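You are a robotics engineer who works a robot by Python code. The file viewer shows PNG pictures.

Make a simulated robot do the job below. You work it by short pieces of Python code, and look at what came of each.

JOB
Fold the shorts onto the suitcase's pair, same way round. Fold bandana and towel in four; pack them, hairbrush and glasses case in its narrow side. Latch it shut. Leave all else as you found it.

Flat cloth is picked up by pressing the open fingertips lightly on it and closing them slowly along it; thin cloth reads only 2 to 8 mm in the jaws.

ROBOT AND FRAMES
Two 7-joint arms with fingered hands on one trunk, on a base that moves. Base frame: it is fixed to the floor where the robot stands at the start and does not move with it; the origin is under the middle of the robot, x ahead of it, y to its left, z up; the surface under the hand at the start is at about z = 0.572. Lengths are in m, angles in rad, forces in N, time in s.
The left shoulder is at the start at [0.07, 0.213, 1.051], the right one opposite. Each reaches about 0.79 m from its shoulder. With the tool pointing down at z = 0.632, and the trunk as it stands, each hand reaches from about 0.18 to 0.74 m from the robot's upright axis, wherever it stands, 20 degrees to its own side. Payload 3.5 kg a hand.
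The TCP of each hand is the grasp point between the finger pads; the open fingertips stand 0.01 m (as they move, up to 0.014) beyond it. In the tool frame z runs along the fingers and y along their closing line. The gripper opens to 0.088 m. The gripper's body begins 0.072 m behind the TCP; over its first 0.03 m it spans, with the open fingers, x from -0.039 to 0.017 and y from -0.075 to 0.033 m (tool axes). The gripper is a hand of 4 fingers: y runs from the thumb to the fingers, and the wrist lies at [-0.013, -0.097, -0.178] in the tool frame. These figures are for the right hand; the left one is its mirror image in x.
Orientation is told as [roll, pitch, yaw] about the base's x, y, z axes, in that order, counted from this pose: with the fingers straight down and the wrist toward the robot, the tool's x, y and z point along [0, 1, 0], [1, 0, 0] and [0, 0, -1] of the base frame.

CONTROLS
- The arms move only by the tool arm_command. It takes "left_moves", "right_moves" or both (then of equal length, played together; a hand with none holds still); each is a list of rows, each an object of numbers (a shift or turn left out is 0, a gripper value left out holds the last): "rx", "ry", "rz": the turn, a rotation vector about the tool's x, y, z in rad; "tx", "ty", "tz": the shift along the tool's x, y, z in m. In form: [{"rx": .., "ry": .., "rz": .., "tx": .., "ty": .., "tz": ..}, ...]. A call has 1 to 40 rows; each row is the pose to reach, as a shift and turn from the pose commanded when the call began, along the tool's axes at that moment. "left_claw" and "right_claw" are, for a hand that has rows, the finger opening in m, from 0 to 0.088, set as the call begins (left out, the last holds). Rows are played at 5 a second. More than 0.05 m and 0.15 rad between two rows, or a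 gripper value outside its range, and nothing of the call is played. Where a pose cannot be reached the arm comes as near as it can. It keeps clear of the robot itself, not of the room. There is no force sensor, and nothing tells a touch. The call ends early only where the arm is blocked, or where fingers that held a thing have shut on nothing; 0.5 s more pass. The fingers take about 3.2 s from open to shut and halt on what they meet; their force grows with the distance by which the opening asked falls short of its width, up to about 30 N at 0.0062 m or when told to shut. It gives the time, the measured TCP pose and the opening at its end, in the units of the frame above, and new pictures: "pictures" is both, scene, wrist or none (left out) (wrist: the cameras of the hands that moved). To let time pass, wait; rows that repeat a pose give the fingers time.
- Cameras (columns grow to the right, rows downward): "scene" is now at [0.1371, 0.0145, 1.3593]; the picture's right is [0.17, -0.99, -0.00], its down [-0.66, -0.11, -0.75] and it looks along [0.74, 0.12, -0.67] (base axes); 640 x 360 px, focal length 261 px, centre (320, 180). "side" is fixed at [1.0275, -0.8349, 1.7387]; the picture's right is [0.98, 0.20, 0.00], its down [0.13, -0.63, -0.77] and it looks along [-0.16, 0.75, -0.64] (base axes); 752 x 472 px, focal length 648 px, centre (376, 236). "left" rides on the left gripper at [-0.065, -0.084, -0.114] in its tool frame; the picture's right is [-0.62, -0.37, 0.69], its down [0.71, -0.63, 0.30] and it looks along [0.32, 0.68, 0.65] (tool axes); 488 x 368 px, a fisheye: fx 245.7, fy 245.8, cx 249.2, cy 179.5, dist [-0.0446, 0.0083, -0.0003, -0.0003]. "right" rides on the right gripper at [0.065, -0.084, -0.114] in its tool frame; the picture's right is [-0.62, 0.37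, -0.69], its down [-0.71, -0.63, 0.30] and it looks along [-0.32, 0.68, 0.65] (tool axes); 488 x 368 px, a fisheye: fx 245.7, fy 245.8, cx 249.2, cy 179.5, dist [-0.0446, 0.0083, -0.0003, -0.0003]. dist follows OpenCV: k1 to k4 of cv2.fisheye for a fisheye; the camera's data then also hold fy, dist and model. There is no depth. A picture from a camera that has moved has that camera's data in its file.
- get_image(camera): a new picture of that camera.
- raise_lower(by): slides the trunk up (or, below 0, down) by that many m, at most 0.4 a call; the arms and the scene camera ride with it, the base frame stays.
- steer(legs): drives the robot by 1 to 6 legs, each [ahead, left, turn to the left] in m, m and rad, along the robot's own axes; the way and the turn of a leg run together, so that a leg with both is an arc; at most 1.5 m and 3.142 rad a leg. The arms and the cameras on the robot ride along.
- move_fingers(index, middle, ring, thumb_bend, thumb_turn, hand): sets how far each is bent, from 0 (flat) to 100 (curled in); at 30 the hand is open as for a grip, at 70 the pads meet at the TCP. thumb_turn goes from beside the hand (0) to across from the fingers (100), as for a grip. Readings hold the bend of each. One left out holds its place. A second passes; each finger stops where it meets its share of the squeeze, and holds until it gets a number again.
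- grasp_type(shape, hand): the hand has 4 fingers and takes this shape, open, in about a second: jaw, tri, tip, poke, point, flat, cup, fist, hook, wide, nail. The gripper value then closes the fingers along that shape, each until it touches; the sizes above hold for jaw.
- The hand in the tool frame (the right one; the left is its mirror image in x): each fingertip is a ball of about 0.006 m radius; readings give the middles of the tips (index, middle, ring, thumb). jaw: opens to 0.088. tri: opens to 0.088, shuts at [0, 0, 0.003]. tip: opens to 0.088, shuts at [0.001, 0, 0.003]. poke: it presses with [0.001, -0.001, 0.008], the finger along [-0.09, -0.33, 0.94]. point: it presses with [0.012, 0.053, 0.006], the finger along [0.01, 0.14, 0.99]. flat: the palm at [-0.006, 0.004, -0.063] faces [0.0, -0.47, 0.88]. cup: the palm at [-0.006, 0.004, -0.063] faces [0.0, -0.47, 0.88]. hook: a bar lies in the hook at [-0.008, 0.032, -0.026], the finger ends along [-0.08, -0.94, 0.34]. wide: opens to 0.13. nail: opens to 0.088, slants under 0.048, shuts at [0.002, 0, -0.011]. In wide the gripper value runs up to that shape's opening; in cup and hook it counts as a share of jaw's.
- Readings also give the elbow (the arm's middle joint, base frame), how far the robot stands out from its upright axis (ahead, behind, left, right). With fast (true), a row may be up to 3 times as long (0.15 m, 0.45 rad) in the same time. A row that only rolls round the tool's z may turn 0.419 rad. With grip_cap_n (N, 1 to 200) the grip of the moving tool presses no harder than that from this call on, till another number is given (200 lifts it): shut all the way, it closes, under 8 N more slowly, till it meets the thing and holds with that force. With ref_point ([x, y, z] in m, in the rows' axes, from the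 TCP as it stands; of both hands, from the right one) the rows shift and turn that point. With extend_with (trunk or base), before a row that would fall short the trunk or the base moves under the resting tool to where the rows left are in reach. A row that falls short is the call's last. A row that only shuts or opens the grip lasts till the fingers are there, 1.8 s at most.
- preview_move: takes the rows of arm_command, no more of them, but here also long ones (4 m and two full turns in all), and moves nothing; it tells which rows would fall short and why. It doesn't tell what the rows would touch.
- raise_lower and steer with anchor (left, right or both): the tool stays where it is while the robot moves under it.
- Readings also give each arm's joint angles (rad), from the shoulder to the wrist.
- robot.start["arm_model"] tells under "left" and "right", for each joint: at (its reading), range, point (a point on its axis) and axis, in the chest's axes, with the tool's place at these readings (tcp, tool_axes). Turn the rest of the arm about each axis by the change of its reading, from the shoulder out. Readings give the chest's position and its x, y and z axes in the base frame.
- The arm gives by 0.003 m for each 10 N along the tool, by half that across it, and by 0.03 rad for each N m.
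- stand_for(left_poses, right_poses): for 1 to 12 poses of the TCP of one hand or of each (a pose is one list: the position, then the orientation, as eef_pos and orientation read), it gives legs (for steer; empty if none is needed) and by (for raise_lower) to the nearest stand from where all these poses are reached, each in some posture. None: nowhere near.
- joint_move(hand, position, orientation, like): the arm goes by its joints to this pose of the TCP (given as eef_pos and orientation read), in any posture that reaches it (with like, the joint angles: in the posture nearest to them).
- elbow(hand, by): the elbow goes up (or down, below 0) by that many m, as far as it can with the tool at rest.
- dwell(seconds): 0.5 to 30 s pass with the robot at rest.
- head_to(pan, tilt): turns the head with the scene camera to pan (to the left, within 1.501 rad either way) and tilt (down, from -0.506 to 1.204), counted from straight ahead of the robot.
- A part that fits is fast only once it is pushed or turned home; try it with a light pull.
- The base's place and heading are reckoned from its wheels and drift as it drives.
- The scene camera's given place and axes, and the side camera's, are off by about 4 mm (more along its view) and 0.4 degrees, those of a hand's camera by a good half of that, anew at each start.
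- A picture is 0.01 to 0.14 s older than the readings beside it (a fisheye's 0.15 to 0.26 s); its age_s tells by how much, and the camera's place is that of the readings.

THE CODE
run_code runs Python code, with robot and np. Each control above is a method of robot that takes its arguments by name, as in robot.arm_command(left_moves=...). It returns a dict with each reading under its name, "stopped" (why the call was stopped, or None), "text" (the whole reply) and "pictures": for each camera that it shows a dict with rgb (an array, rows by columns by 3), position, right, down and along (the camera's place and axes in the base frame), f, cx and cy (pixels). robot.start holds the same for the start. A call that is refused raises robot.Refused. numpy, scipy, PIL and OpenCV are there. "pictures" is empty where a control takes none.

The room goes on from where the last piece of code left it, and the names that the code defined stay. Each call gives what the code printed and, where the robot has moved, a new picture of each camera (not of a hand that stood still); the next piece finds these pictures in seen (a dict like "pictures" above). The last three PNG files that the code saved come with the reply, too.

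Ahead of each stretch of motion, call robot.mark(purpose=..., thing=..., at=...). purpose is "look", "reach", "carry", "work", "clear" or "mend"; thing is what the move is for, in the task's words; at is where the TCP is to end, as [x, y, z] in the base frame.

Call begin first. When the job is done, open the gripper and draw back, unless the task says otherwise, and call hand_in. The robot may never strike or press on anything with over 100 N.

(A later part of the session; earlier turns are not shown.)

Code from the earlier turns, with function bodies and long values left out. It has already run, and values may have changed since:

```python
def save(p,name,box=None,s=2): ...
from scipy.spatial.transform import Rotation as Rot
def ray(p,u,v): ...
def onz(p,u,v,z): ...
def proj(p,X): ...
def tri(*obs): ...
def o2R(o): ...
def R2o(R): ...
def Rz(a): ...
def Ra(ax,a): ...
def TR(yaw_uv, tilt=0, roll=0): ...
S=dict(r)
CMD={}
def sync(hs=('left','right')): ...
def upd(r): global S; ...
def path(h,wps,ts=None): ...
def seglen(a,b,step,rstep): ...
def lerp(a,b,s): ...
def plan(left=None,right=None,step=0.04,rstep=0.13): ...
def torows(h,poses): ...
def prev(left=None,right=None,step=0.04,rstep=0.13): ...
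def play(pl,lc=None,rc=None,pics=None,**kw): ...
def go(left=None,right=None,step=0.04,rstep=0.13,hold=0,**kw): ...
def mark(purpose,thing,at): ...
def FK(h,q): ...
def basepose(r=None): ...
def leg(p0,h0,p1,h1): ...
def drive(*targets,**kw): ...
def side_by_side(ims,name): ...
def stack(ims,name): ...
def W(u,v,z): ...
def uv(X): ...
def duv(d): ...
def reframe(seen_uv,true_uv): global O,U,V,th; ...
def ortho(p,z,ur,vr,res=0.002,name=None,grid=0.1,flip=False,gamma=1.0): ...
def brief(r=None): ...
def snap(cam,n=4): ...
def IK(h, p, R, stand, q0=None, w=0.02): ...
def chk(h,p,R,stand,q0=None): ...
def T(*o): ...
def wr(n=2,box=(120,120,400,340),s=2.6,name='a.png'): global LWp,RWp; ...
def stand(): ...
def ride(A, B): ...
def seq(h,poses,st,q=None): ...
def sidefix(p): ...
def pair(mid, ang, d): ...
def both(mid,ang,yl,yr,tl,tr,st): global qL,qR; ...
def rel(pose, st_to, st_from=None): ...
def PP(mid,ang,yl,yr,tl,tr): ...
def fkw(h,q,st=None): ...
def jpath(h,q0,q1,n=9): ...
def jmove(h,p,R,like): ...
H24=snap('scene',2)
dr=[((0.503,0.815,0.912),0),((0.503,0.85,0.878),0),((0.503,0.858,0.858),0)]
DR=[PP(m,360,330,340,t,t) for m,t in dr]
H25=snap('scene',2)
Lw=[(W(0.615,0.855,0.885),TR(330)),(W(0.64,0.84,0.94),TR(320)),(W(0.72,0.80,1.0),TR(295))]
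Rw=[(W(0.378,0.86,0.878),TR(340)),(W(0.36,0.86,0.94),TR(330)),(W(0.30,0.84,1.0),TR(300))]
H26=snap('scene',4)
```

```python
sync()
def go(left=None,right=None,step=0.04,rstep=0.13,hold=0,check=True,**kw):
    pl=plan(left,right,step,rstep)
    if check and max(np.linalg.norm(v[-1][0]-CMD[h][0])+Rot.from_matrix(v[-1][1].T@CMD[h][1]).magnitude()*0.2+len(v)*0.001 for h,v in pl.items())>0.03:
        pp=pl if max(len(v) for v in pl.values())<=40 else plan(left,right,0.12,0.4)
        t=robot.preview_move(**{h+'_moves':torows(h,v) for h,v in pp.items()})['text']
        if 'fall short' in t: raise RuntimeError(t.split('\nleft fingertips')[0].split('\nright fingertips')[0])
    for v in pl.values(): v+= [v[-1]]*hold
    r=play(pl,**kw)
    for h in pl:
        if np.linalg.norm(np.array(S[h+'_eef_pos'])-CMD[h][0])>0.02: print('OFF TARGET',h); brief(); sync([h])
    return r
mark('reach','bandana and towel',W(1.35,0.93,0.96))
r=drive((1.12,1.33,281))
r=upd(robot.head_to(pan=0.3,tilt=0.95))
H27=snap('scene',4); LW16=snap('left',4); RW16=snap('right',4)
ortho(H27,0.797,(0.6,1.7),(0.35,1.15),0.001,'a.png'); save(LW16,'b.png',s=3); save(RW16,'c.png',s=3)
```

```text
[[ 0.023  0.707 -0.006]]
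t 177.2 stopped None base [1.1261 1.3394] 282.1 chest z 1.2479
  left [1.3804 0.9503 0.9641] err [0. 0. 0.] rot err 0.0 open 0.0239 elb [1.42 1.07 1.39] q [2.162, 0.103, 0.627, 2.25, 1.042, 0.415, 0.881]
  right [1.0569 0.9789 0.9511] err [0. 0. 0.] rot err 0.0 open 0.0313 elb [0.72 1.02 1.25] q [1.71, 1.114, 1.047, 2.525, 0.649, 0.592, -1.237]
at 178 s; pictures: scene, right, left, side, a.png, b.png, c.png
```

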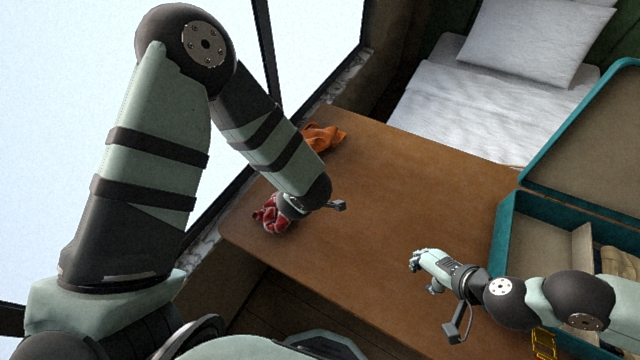

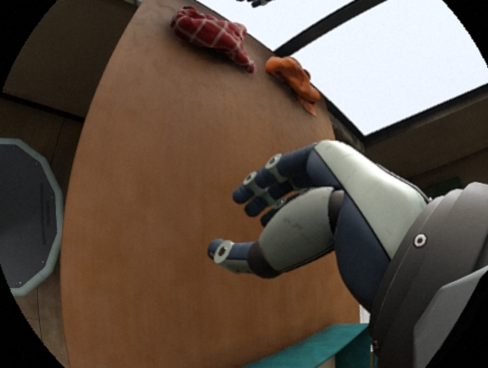

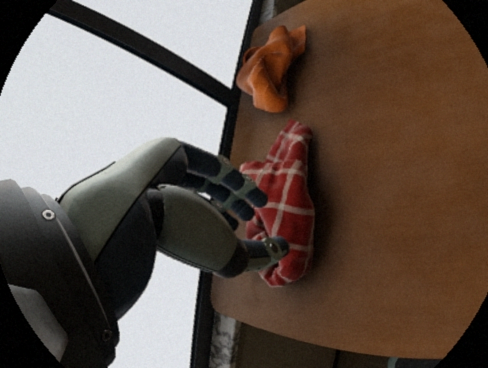

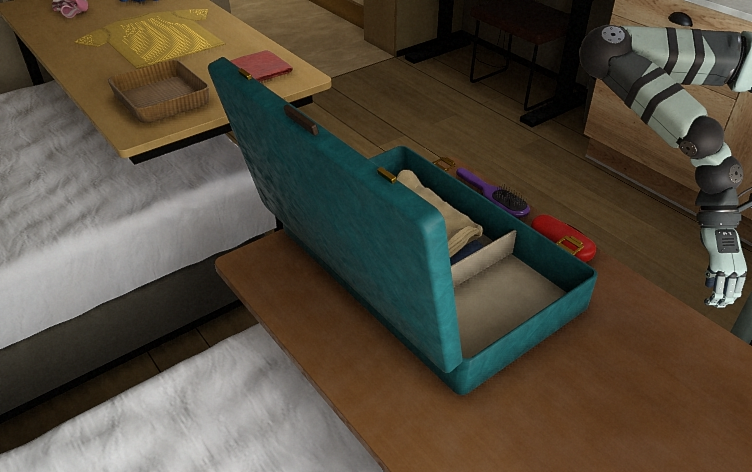

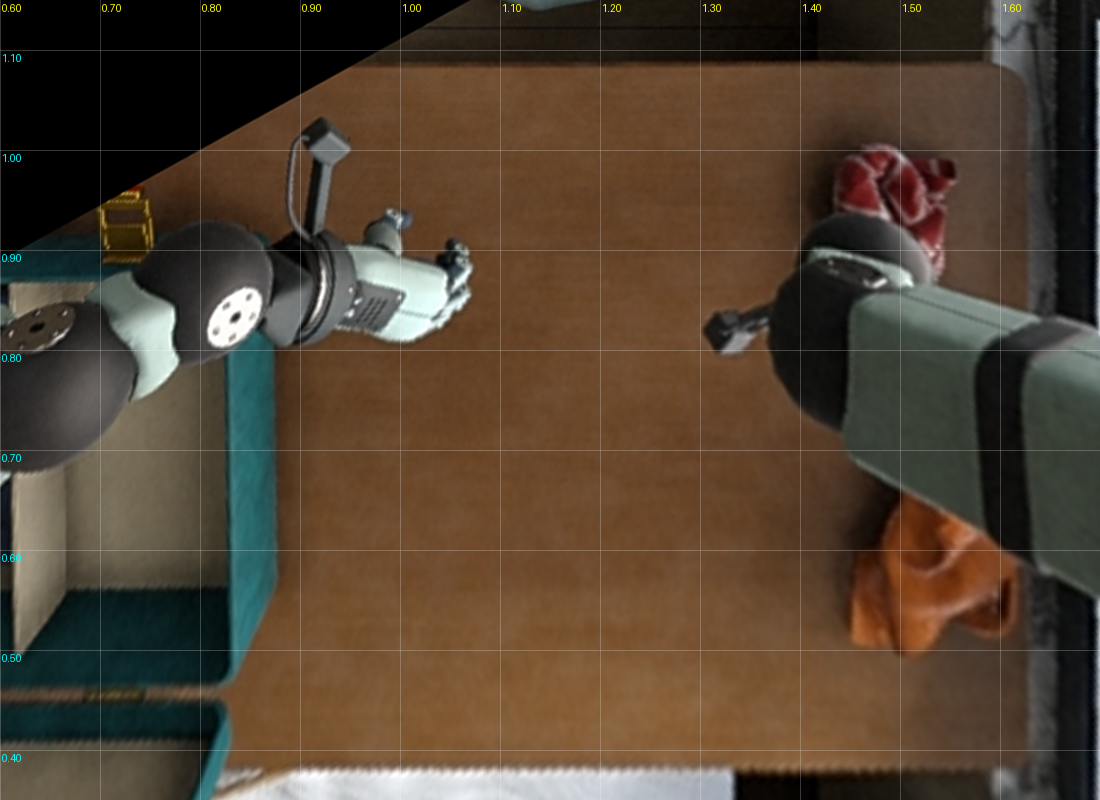

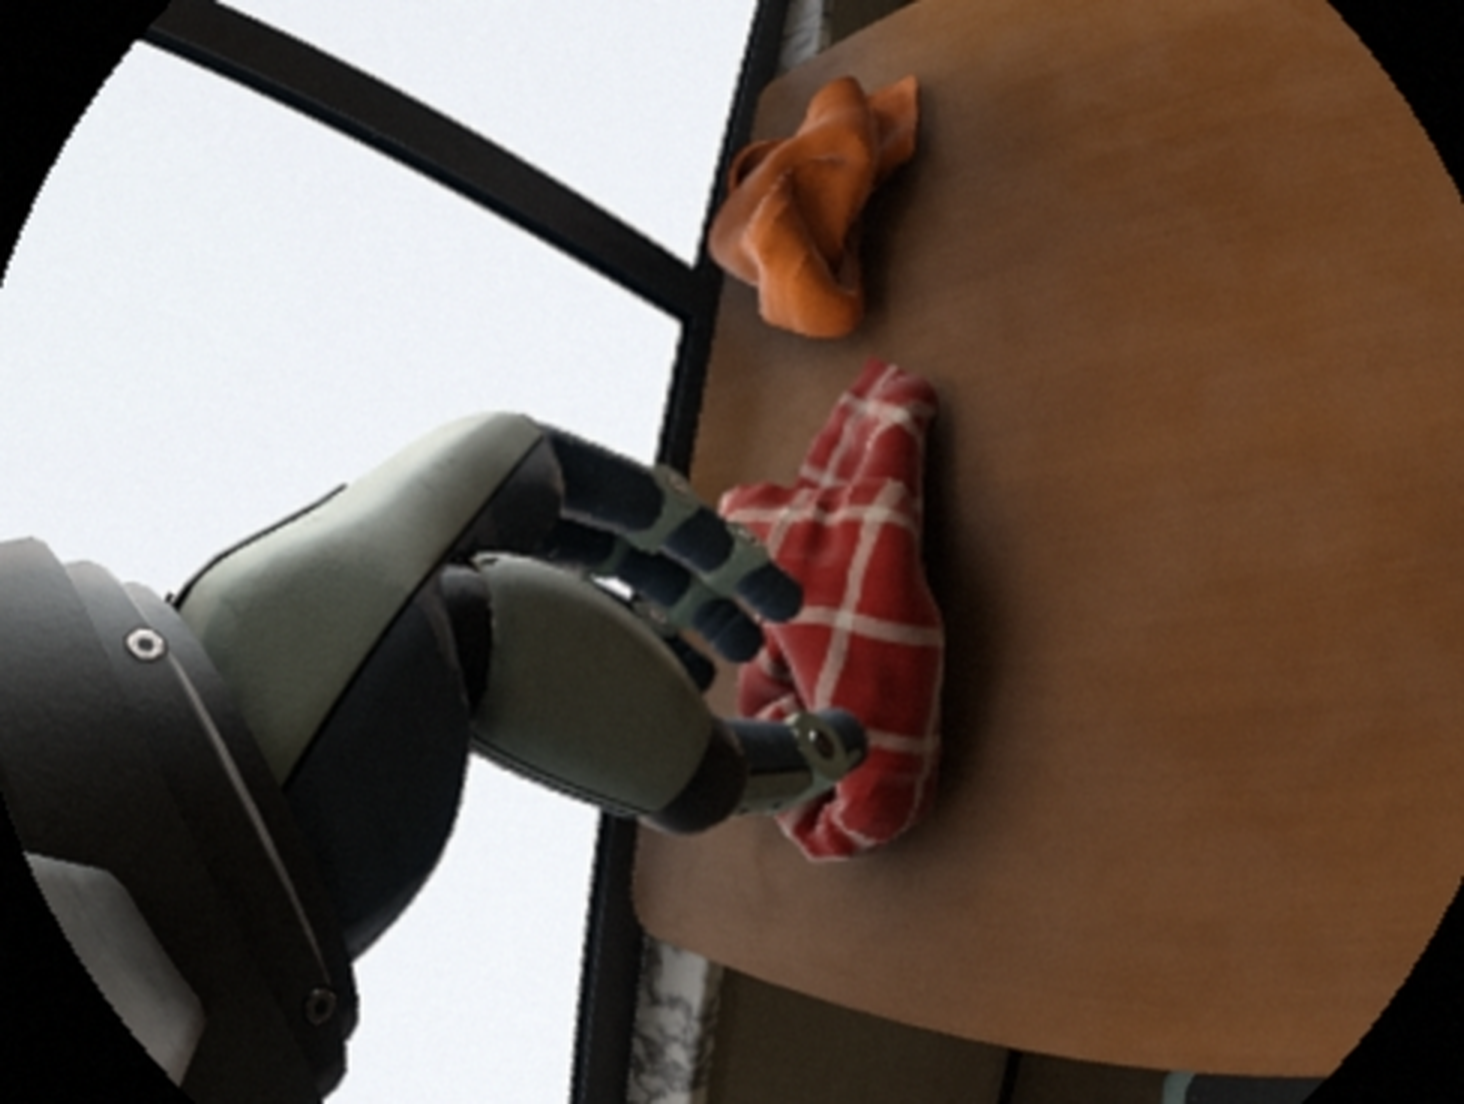

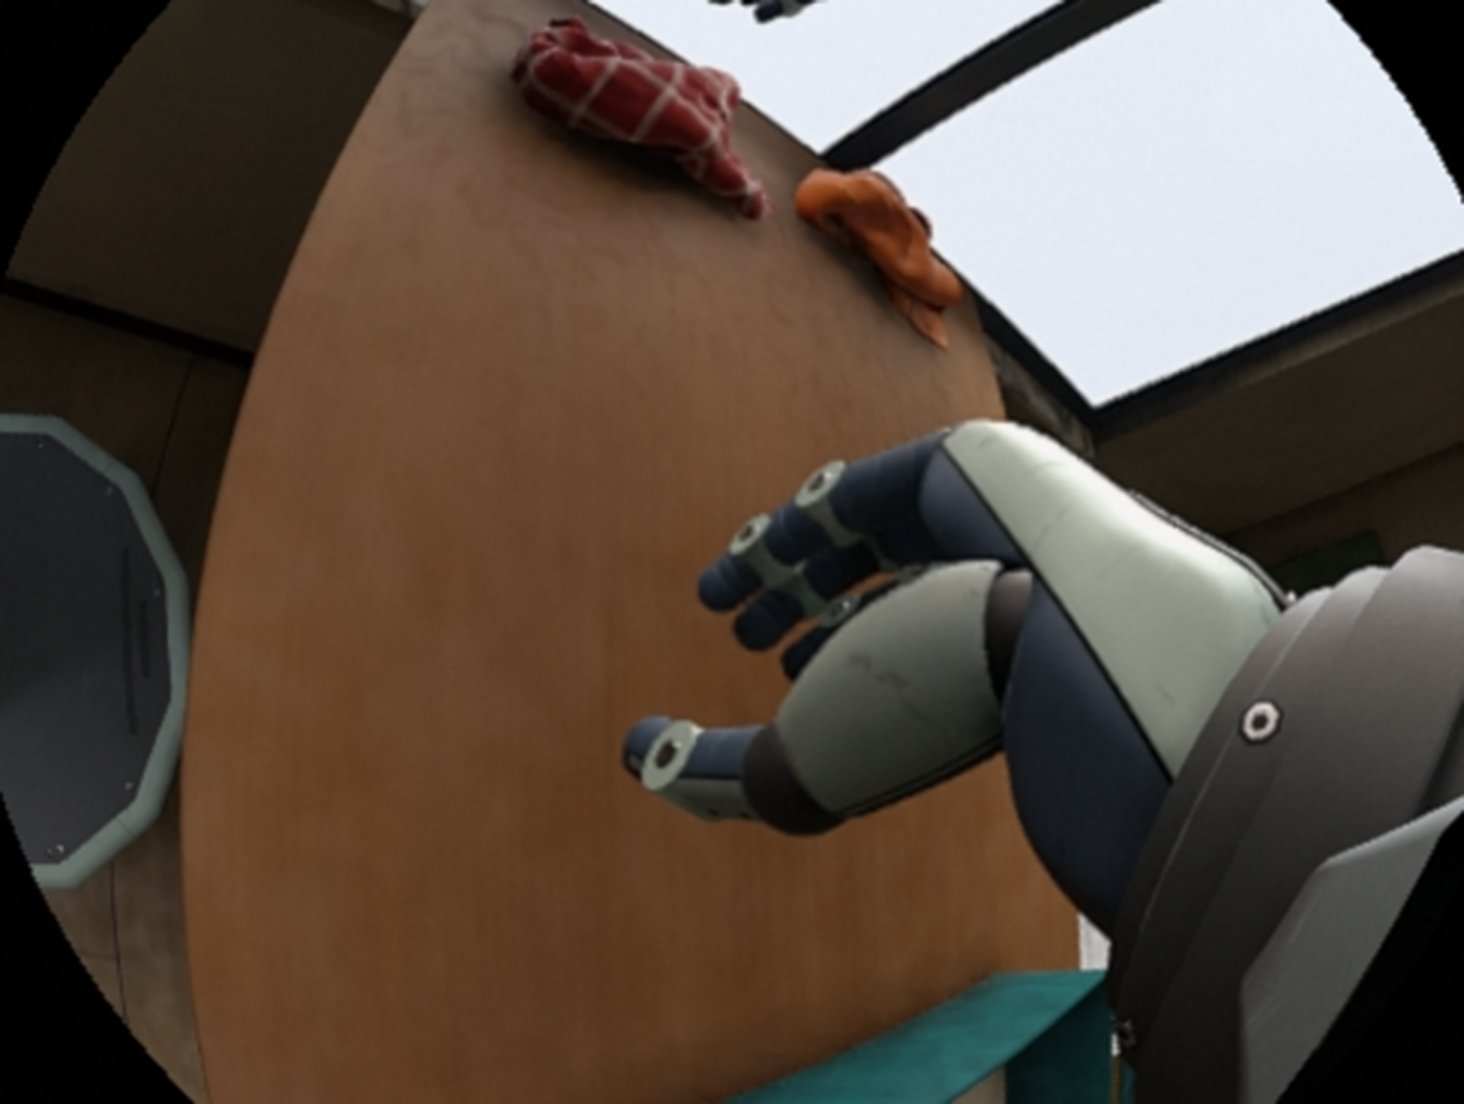

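```python
mark('reach','bandana',W(1.45,0.55,0.88))
r=drive((1.16,1.19,274))
print(chk('left',W(1.465,0.52,0.807),TR(285),stand()[:3]+(1.17,)))
go(left=[(W(1.42,0.66,0.98),TR(285,5))],right=[(W(1.0,0.78,1.03),TR(295,10))],lc=0.026); brief()
r=upd(robot.raise_lower(by=-0.08)); sync(); brief()
go(left=[(W(1.44,0.56,0.885),TR(285,0))]); brief()
LW17=snap('left',4); H28=snap('scene',4); save(LW17,'a.png',s=3); ortho(H28,0.805,(1.35,1.65),(0.42,0.78),0.0004,'b.png',grid=0.02)
```

```text
[[ 0.153  0.012 -0.141]]
t 180.4 stopped None base [1.1586 1.1901] 274.0 chest z 1.248
  left [1.3589 0.7726 0.9638] err [0. 0. 0.] rot err 0.0 open 0.0239 elb [1.41 0.88 1.39] q [2.164, 0.103, 0.627, 2.251, 1.042, 0.415, 0.883]
  right [1.0426 0.8452 0.9513] err [0. 0. 0.] rot err 0.0 open 0.0313 elb [0.71 0.94 1.25] q [1.71, 1.114, 1.047, 2.527, 0.649, 0.592, -1.237]
left [1.465 0.52  0.807] err 0.000 0.00 q [ 1.63  0.27  0.55  0.89  0.42 -0.03 -0.41] elb [1.46 0.85 1.16]
[ 1.6268  0.2724  0.5485  0.8915  0.4152 -0.0266 -0.4061]
Traceback (most recent call last):
  File "code70", line 4, in <module>
    go(left=[(W(1.42,0.66,0.98),TR(285,5))],right=[(W(1.0,0.78,1.03),TR(295,10))],lc=0.026); brief()
    ~~^^^^^^^^^^^^^^^^^^^^^^^^^^^^^^^^^^^^^^^^^^^^^^^^^^^^^^^^^^^^^^^^^^^^^^^^^^^^^^^^^^^^^
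  File "code69", line 7, in go
    if 'fall short' in t: raise RuntimeError(t.split('\nleft fingertips')[0].split('\nright fingertips')[0])
                          ^^^^^^^^^^^^^^^^^^^^^^^^^^^^^^^^^^^^^^^^^^^^^^^^^^^^^^^^^^^^^^^^^^^^^^^^^^^^^^^^^^
RuntimeError: right hand would fall short: row 1, 2, 3, 4 (row 1: joint 4 at its end (1 is at the shoulder); short by 0.028 m and 0.105 rad; the last pose is in reach with the trunk moved by -0.15 m; with extend_with the robot looks for a place from which the rows are in reach)
at 180 s; pictures: scene, right, left, side
```

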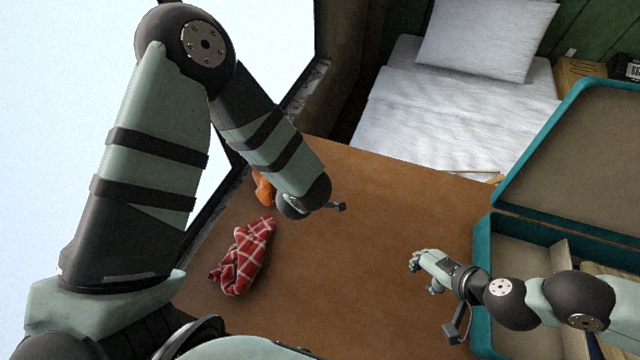

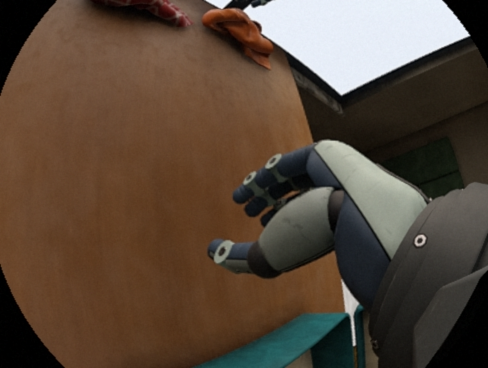

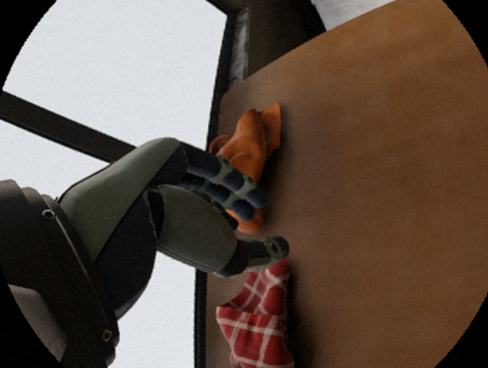

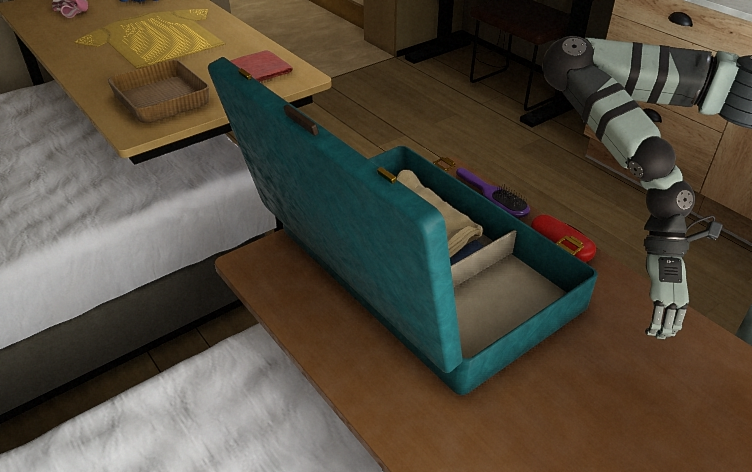

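```python
LW17a=seen['left']
go(left=[(W(1.44,0.57,0.965),TR(288,0))],lc=0.026); brief()
r=upd(robot.raise_lower(by=-0.08)); sync(); brief()
LW17=snap('left',4); H28=snap('scene',4); RW17=snap('right',3); save(LW17,'a.png',s=3); ortho(H28,0.805,(1.35,1.65),(0.42,0.78),0.0004,'b.png',grid=0.02); save(RW17,'c.png',box=(180,0,340,120),s=6)
```

```text
t 182.2 stopped None base [1.1587 1.1901] 274.0 chest z 1.2478
  left [1.4406 0.5699 0.9654] err [ 0.6 -0.1  0.4] rot err 0.3 open 0.0254 elb [1.47 0.87 1.34] q [2.007, 0.286, 0.431, 1.408, 0.499, 0.089, -0.15]
  right [1.0429 0.8451 0.9514] err [ 0.3 -0.1  0.1] rot err 0.0 open 0.0313 elb [0.71 0.94 1.25] q [1.71, 1.114, 1.047, 2.529, 0.649, 0.595, -1.236]
t 183.7 stopped None base [1.1587 1.1901] 274.0 chest z 1.1684
  left [1.4412 0.5699 0.8857] err [0. 0. 0.] rot err 0.0 open 0.0254 elb [1.47 0.87 1.26] q [2.002, 0.297, 0.447, 1.407, 0.511, 0.094, -0.162]
  right [1.0432 0.8459 0.8719] err [0. 0. 0.] rot err 0.0 open 0.0313 elb [0.71 0.94 1.18] q [1.709, 1.114, 1.049, 2.529, 0.651, 0.593, -1.236]
at 184 s; pictures: scene, right, left, side, a.png, b.png, c.png
```

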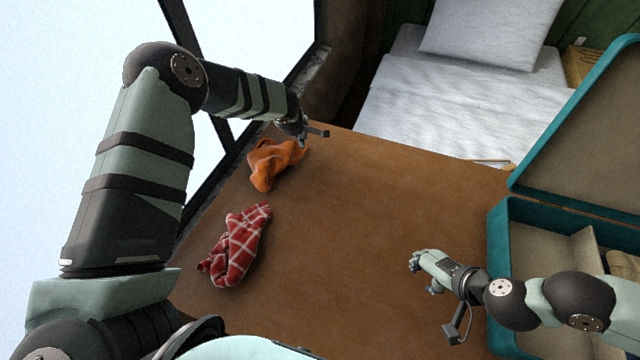

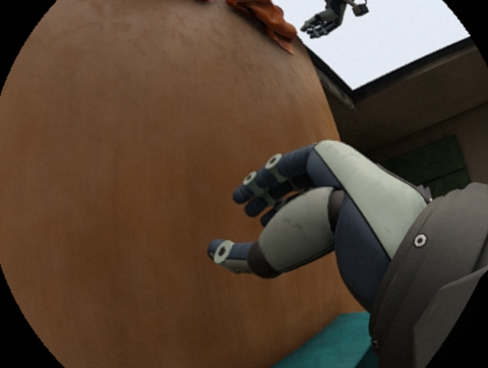

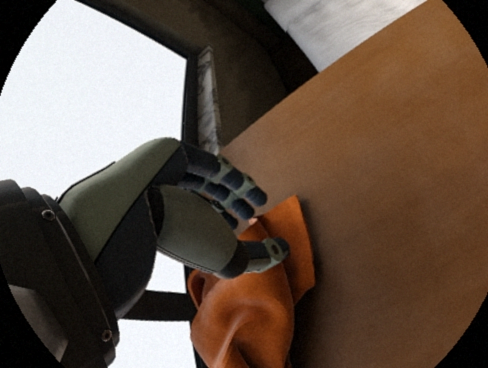

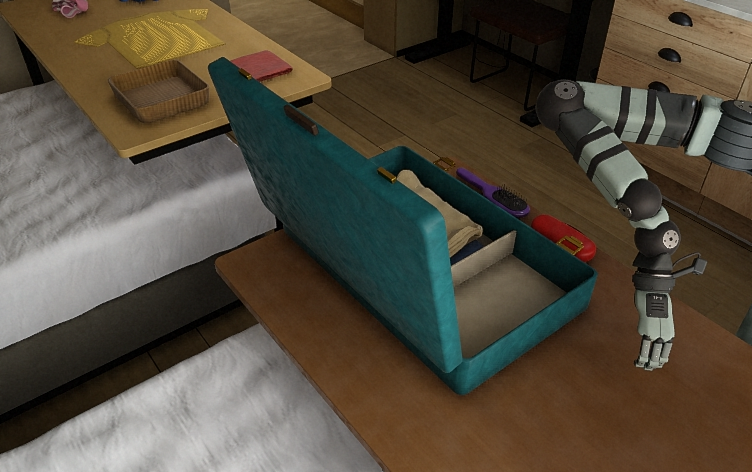

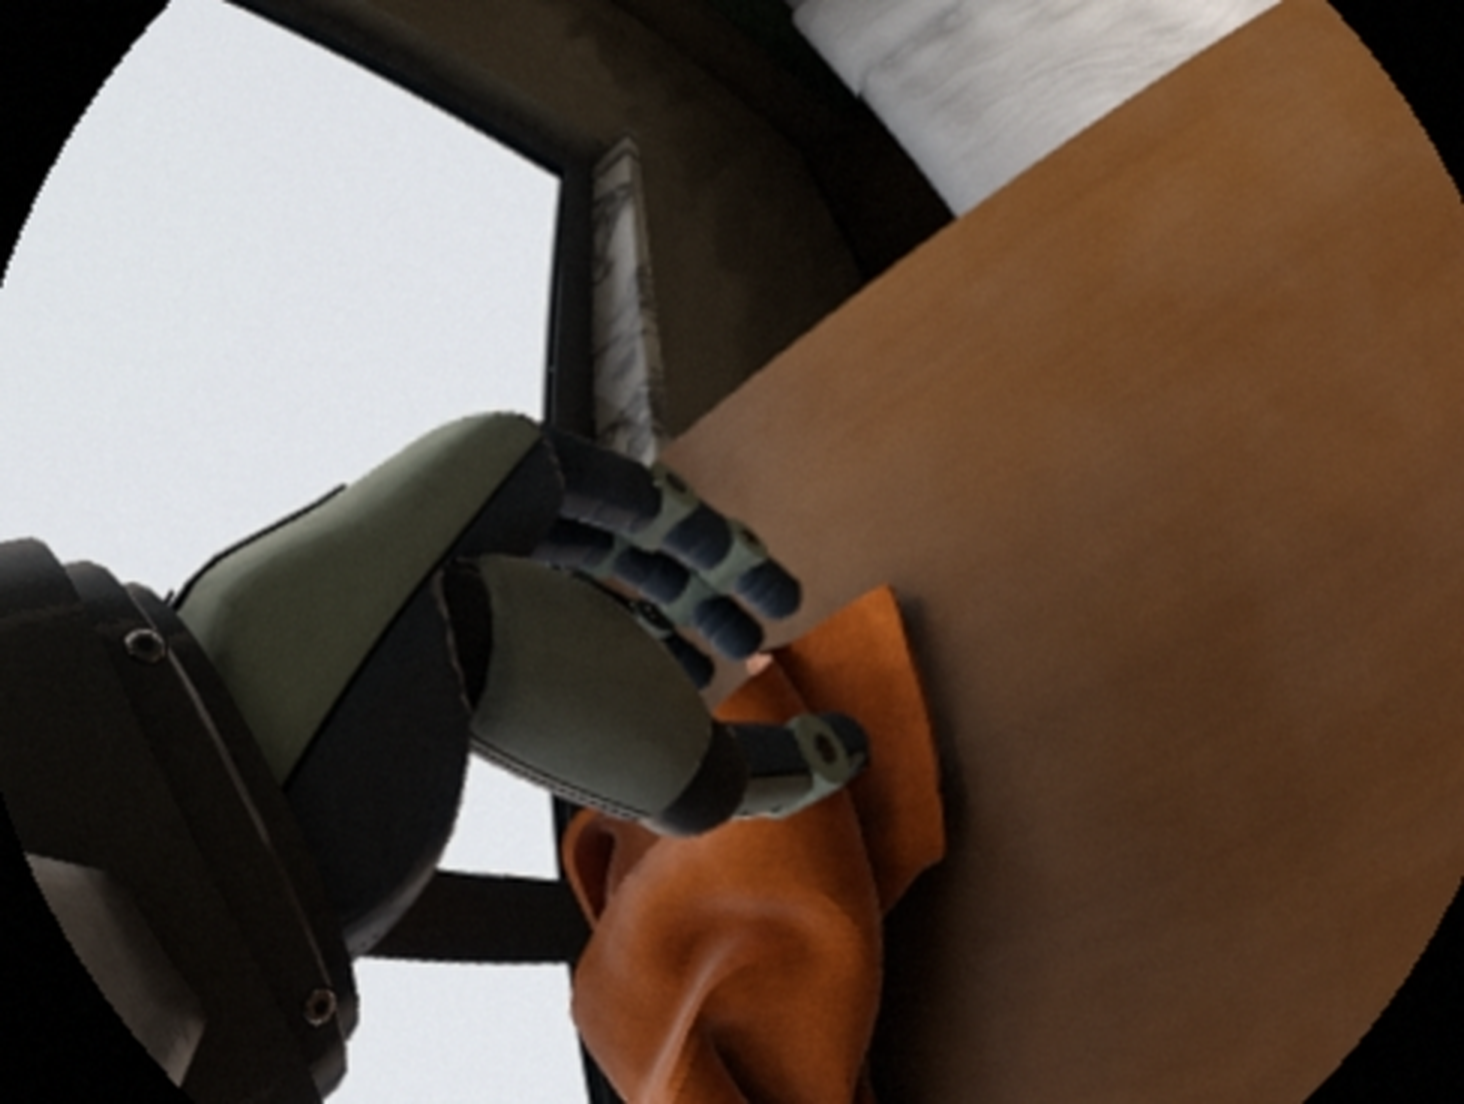

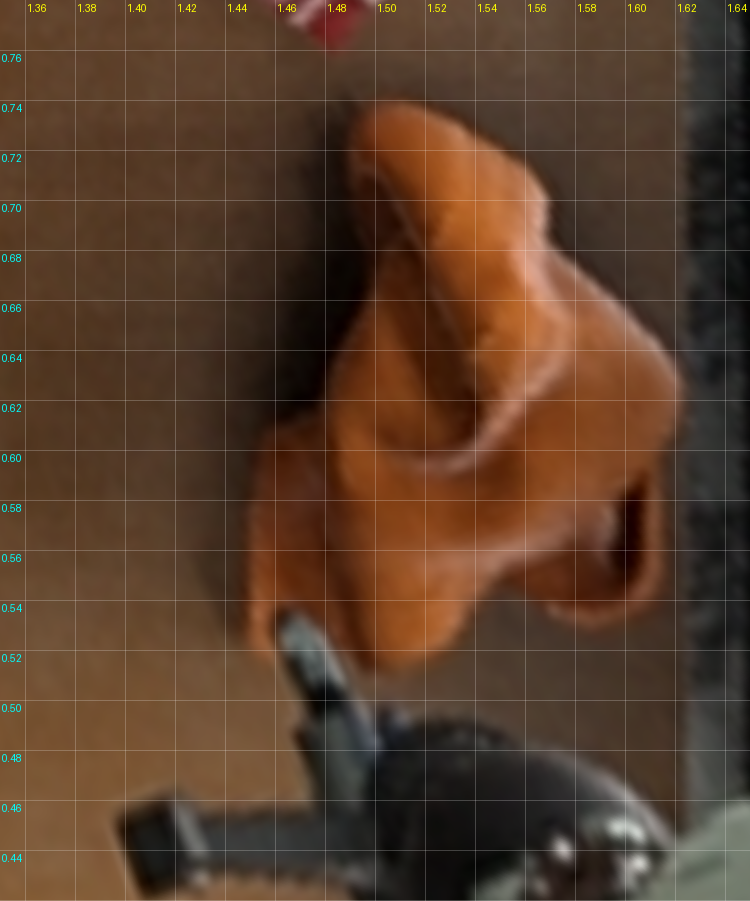

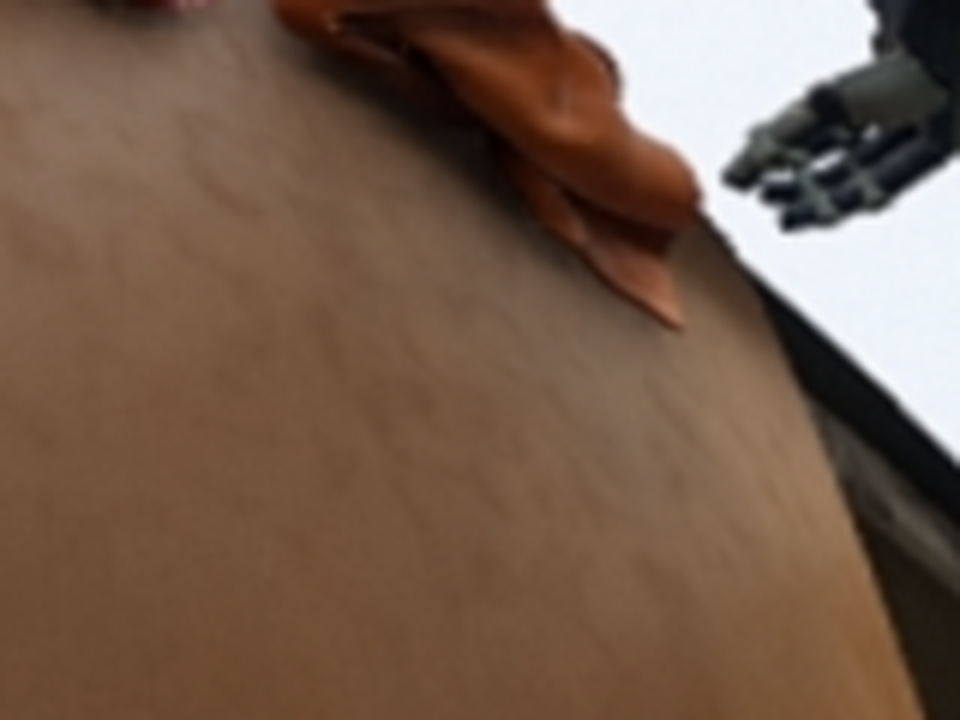

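```python
print('corner',T((LW17,890/3,586/3),(RW17,180+682/6,330/6),(LW17a,280,102)))
print('corner b',T((LW17,890/3,586/3),(LW16,915/3,74/3),(RW16,947/3,347/3)))
print('edge bend',T((LW17,943/3,858/3),(LW16,912/3,158/3),(LW17a,279,146)))
print('fold tip',T((LW17,765/3,655/3),(LW16,845/3,76/3),(RW17,180+700/6,205/6)))
side_by_side([ortho(LW17,z,(1.40,1.56),(0.48,0.66),0.0003,grid=0.02) for z in (0.803,0.815)],'a.png')
```

```text
corner (array([1.4553, 0.5113, 0.7995]), array([0.003 , 0.002 , 0.0043]))
corner b (array([1.4474, 0.5185, 0.8088]), array([0.0039, 0.0057, 0.0051]))
edge bend (array([1.4538, 0.6086, 0.8129]), array([0.0016, 0.0021, 0.0008]))
fold tip (array([1.4792, 0.5398, 0.8448]), array([0.0005, 0.0062, 0.0059]))
at 184 s; pictures: a.png
```

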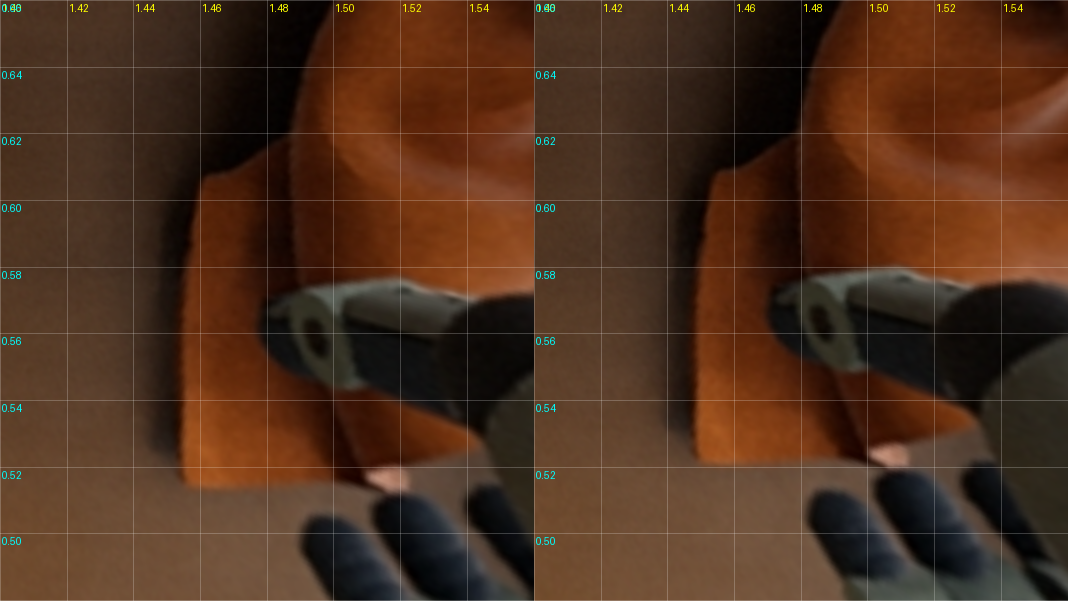

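```python
Rg=TR(270,0,8)
mark('reach','bandana',W(1.464,0.538,0.807))
go(left=[(W(1.459,0.539,0.84),Rg),(W(1.464,0.538,0.807),Rg)],step=[0.025,0.011],rstep=0.08); brief()
def w1(h,name='a.png',box=(140,110,400,340),s=4,n=2):
    p=snap(h,n); save(p,name,box=box,s=s); return p
p=w1('left')
```

```text
t 185.9 stopped None base [1.1586 1.1902] 274.0 chest z 1.1686
  left [1.4625 0.537  0.8131] err [-1.5 -1.   6.1] rot err 0.3 open 0.0264 elb [1.46 0.85 1.19] q [1.737, 0.225, 0.325, 1.047, 0.248, -0.012, -0.496]
  right [1.0423 0.8463 0.8715] err [-0.9  0.4 -0.4] rot err 0.1 open 0.0313 elb [0.71 0.94 1.18] q [1.705, 1.112, 1.049, 2.524, 0.648, 0.593, -1.239]
at 186 s; pictures: scene, left, side, a.png
```

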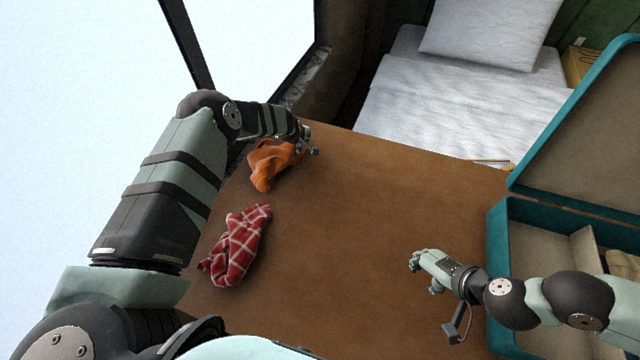

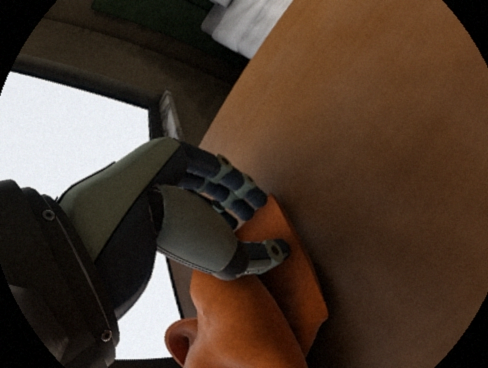

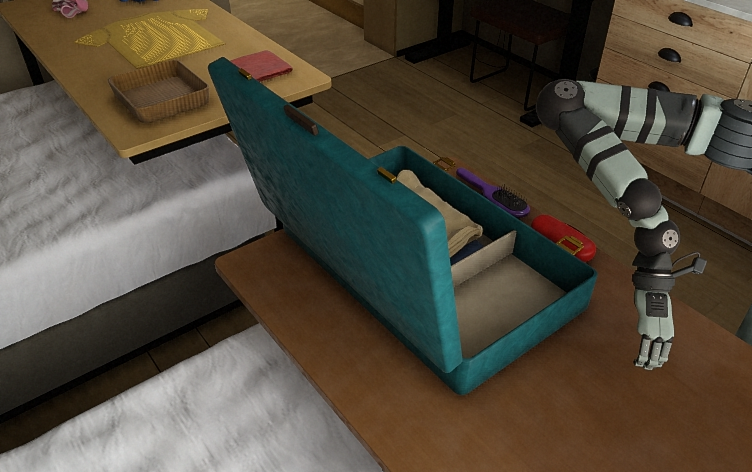

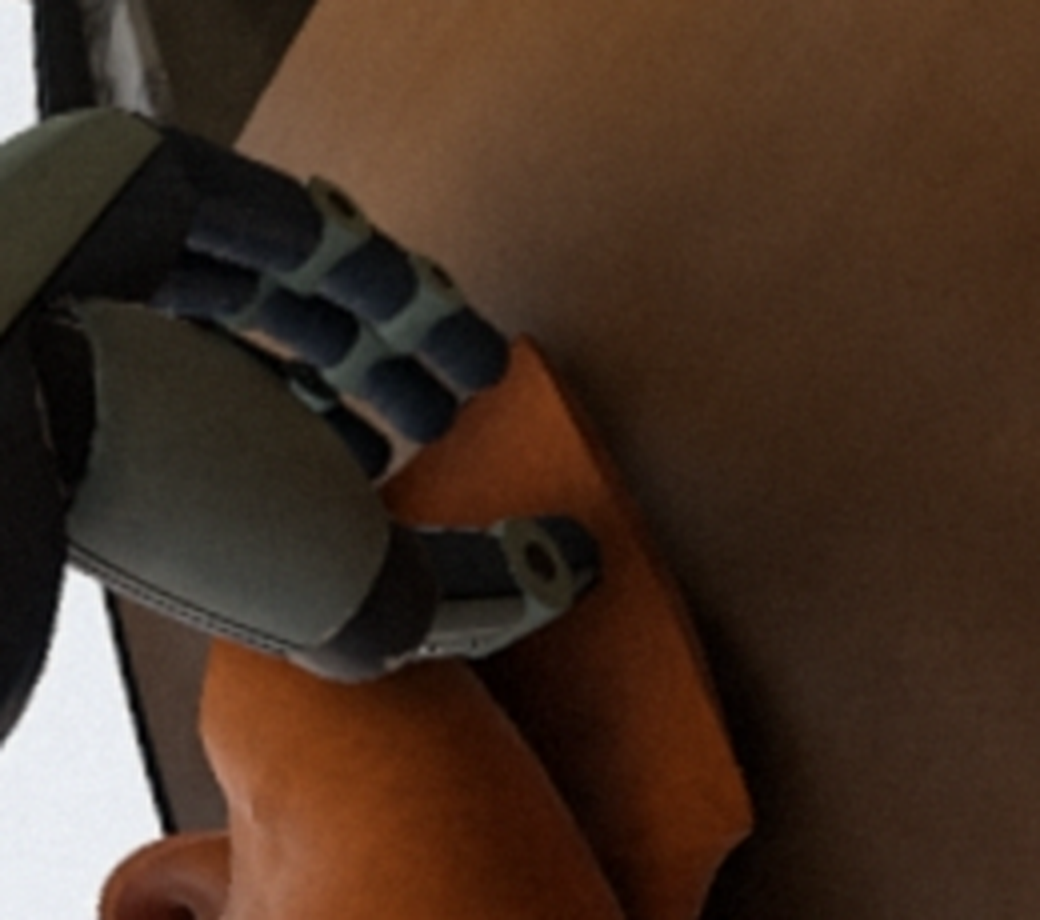

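```python
mark('work','bandana',W(1.464,0.538,0.81))
go(left=[(W(1.463,0.538,0.8095),Rg)],lc=0.0,hold=6); brief(); print(S['left_fingertips'])
p=w1('left','a.png')
go(left=[(W(1.455,0.545,0.86),TR(272,0,3))],step=0.014); brief(); print(S['left_fingertips'])
p=w1('left','b.png')
```

```text
t 187.8 stopped None base [1.1587 1.1901] 274.0 chest z 1.1684
  left [1.4622 0.5371 0.8134] err [-0.8 -0.9  3.9] rot err 0.3 open 0.0 elb [1.46 0.85 1.19] q [1.744, 0.225, 0.325, 1.056, 0.25, -0.009, -0.494]
  right [1.0428 0.846  0.8715] err [-0.4  0.2 -0.4] rot err 0.0 open 0.0313 elb [0.71 0.94 1.18] q [1.707, 1.112, 1.049, 2.525, 0.649, 0.593, -1.237]
[[-0.0043, 0.0039, 0.0037], [0.0091, 0.0031, 0.0046], [0.0228, -0.0011, -0.0001], [0.0014, -0.0104, 0.0023]]
t 189.3 stopped None base [1.1587 1.1901] 274.0 chest z 1.1683
  left [1.4546 0.545  0.8592] err [-0.4 -0.  -0.8] rot err 0.4 open 0.0 elb [1.47 0.86 1.23] q [1.895, 0.288, 0.351, 1.211, 0.264, -0.031, -0.449]
  right [1.0432 0.8454 0.8715] err [ 0.1 -0.5 -0.4] rot err 0.0 open 0.0313 elb [0.71 0.94 1.18] q [1.707, 1.114, 1.049, 2.527, 0.649, 0.595, -1.237]
[[-0.0052, 0.0041, 0.0037], [0.008, 0.0029, 0.0044], [0.0228, -0.0011, -0.0001], [0.0004, -0.0083, 0.0037]]
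at 189 s; pictures: scene, left, side, a.png, b.png
```

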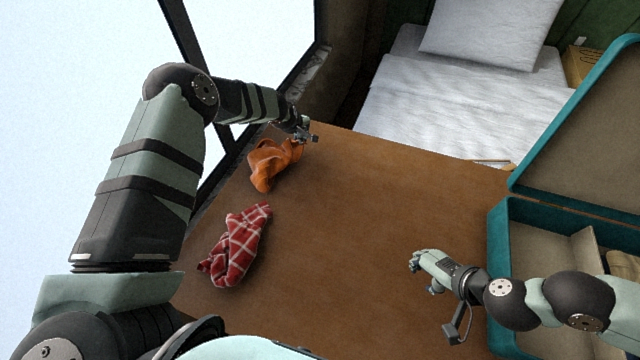

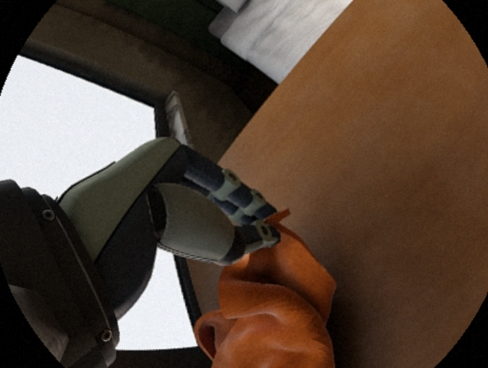

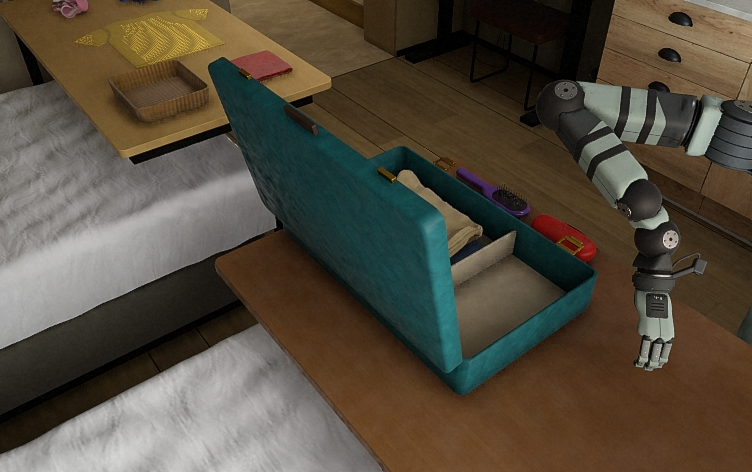

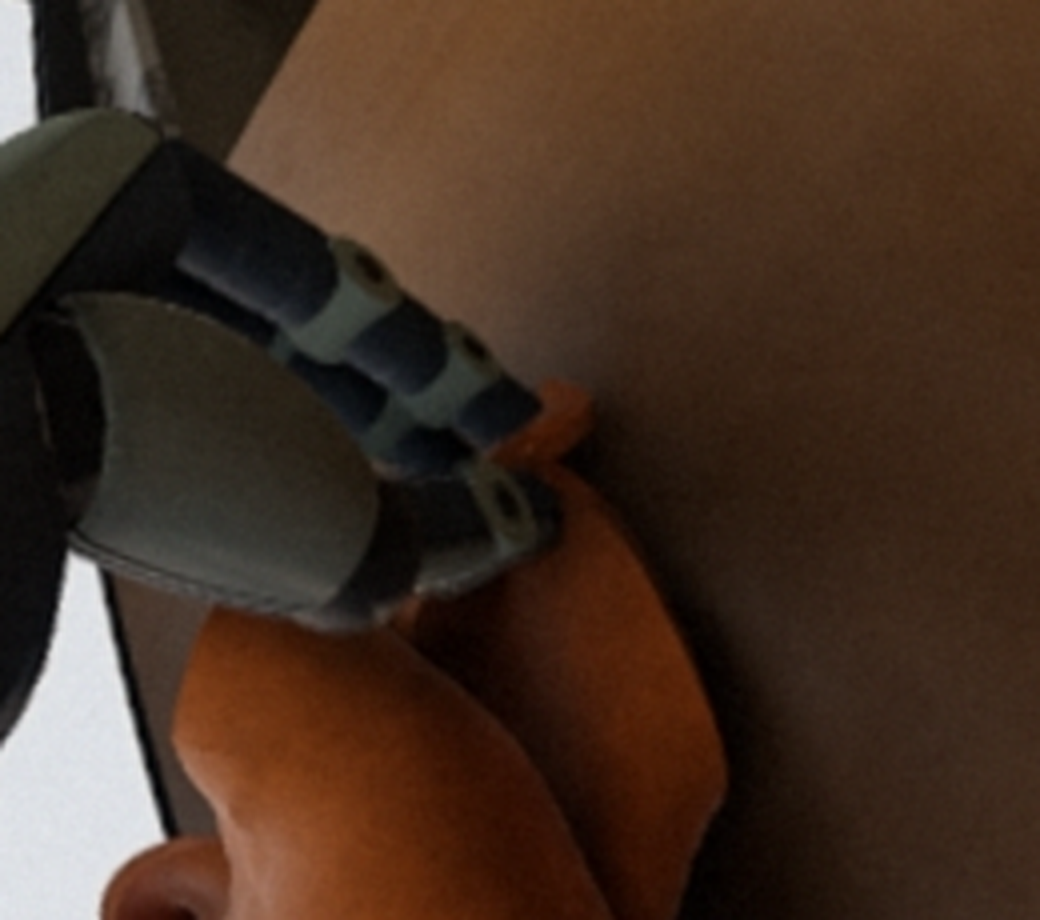

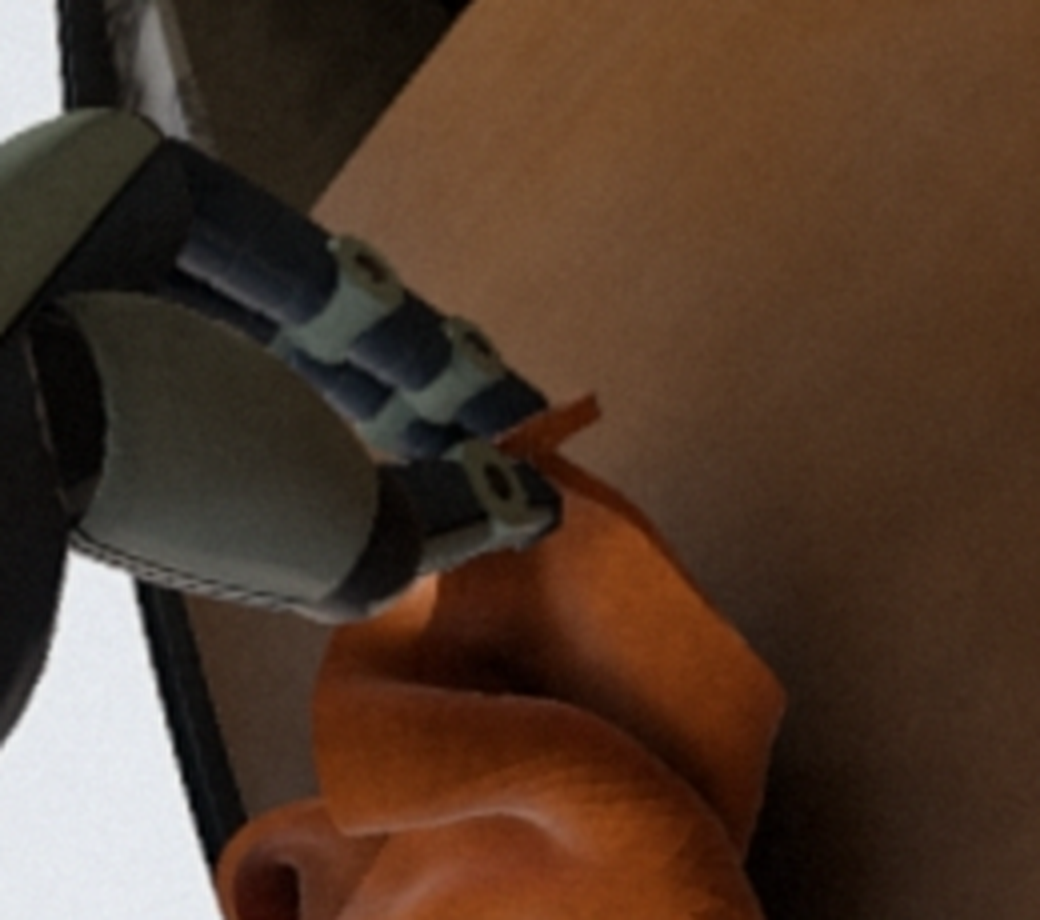

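```python
mark('work','bandana',W(1.27,0.80,1.33))
go(left=[(W(1.41,0.56,0.96),TR(272,5)),(W(1.33,0.58,1.10),TR(268,15)),(W(1.29,0.59,1.23),TR(262,28))],step=0.035); brief()
r=upd(robot.raise_lower(by=0.10)); sync()
r=drive((1.14,1.38,274))
for i in range(2): snap('scene',2)
H29=snap('scene',3); save(H29,'a.png',s=2.4); wr(n=1,name='c.png',box=(0,0,488,368),s=1.6)
```

```text
t 192.4 stopped None base [1.1586 1.1902] 274.0 chest z 1.1677
  left [1.2893 0.589  1.23  ] err [-0.7 -1.   0. ] rot err 0.2 open 0.0 elb [1.45 1.   1.42] q [2.726, 0.284, 0.639, 1.735, 0.461, 0.066, -0.29]
  right [1.043  0.8454 0.8713] err [-0.2 -0.5 -0.6] rot err 0.0 open 0.0313 elb [0.71 0.94 1.18] q [1.709, 1.112, 1.049, 2.524, 0.649, 0.592, -1.236]
[[-0.191 -0.005  0.   ]]
t 196.5 stopped None base [1.1442 1.3811] 274.4 chest z 1.2683
  left [1.2747 0.7768 1.3299] err [0. 0. 0.] rot err 0.0 open 0.0 elb [1.44 1.19 1.52] q [2.723, 0.286, 0.641, 1.735, 0.461, 0.068, -0.29]
  right [1.0266 1.0316 0.9717] err [0. 0. 0.] rot err 0.0 open 0.0313 elb [0.69 1.12 1.28] q [1.712, 1.112, 1.044, 2.524, 0.646, 0.592, -1.237]
at 199 s; pictures: scene, right, left, side, a.png, c.png
```

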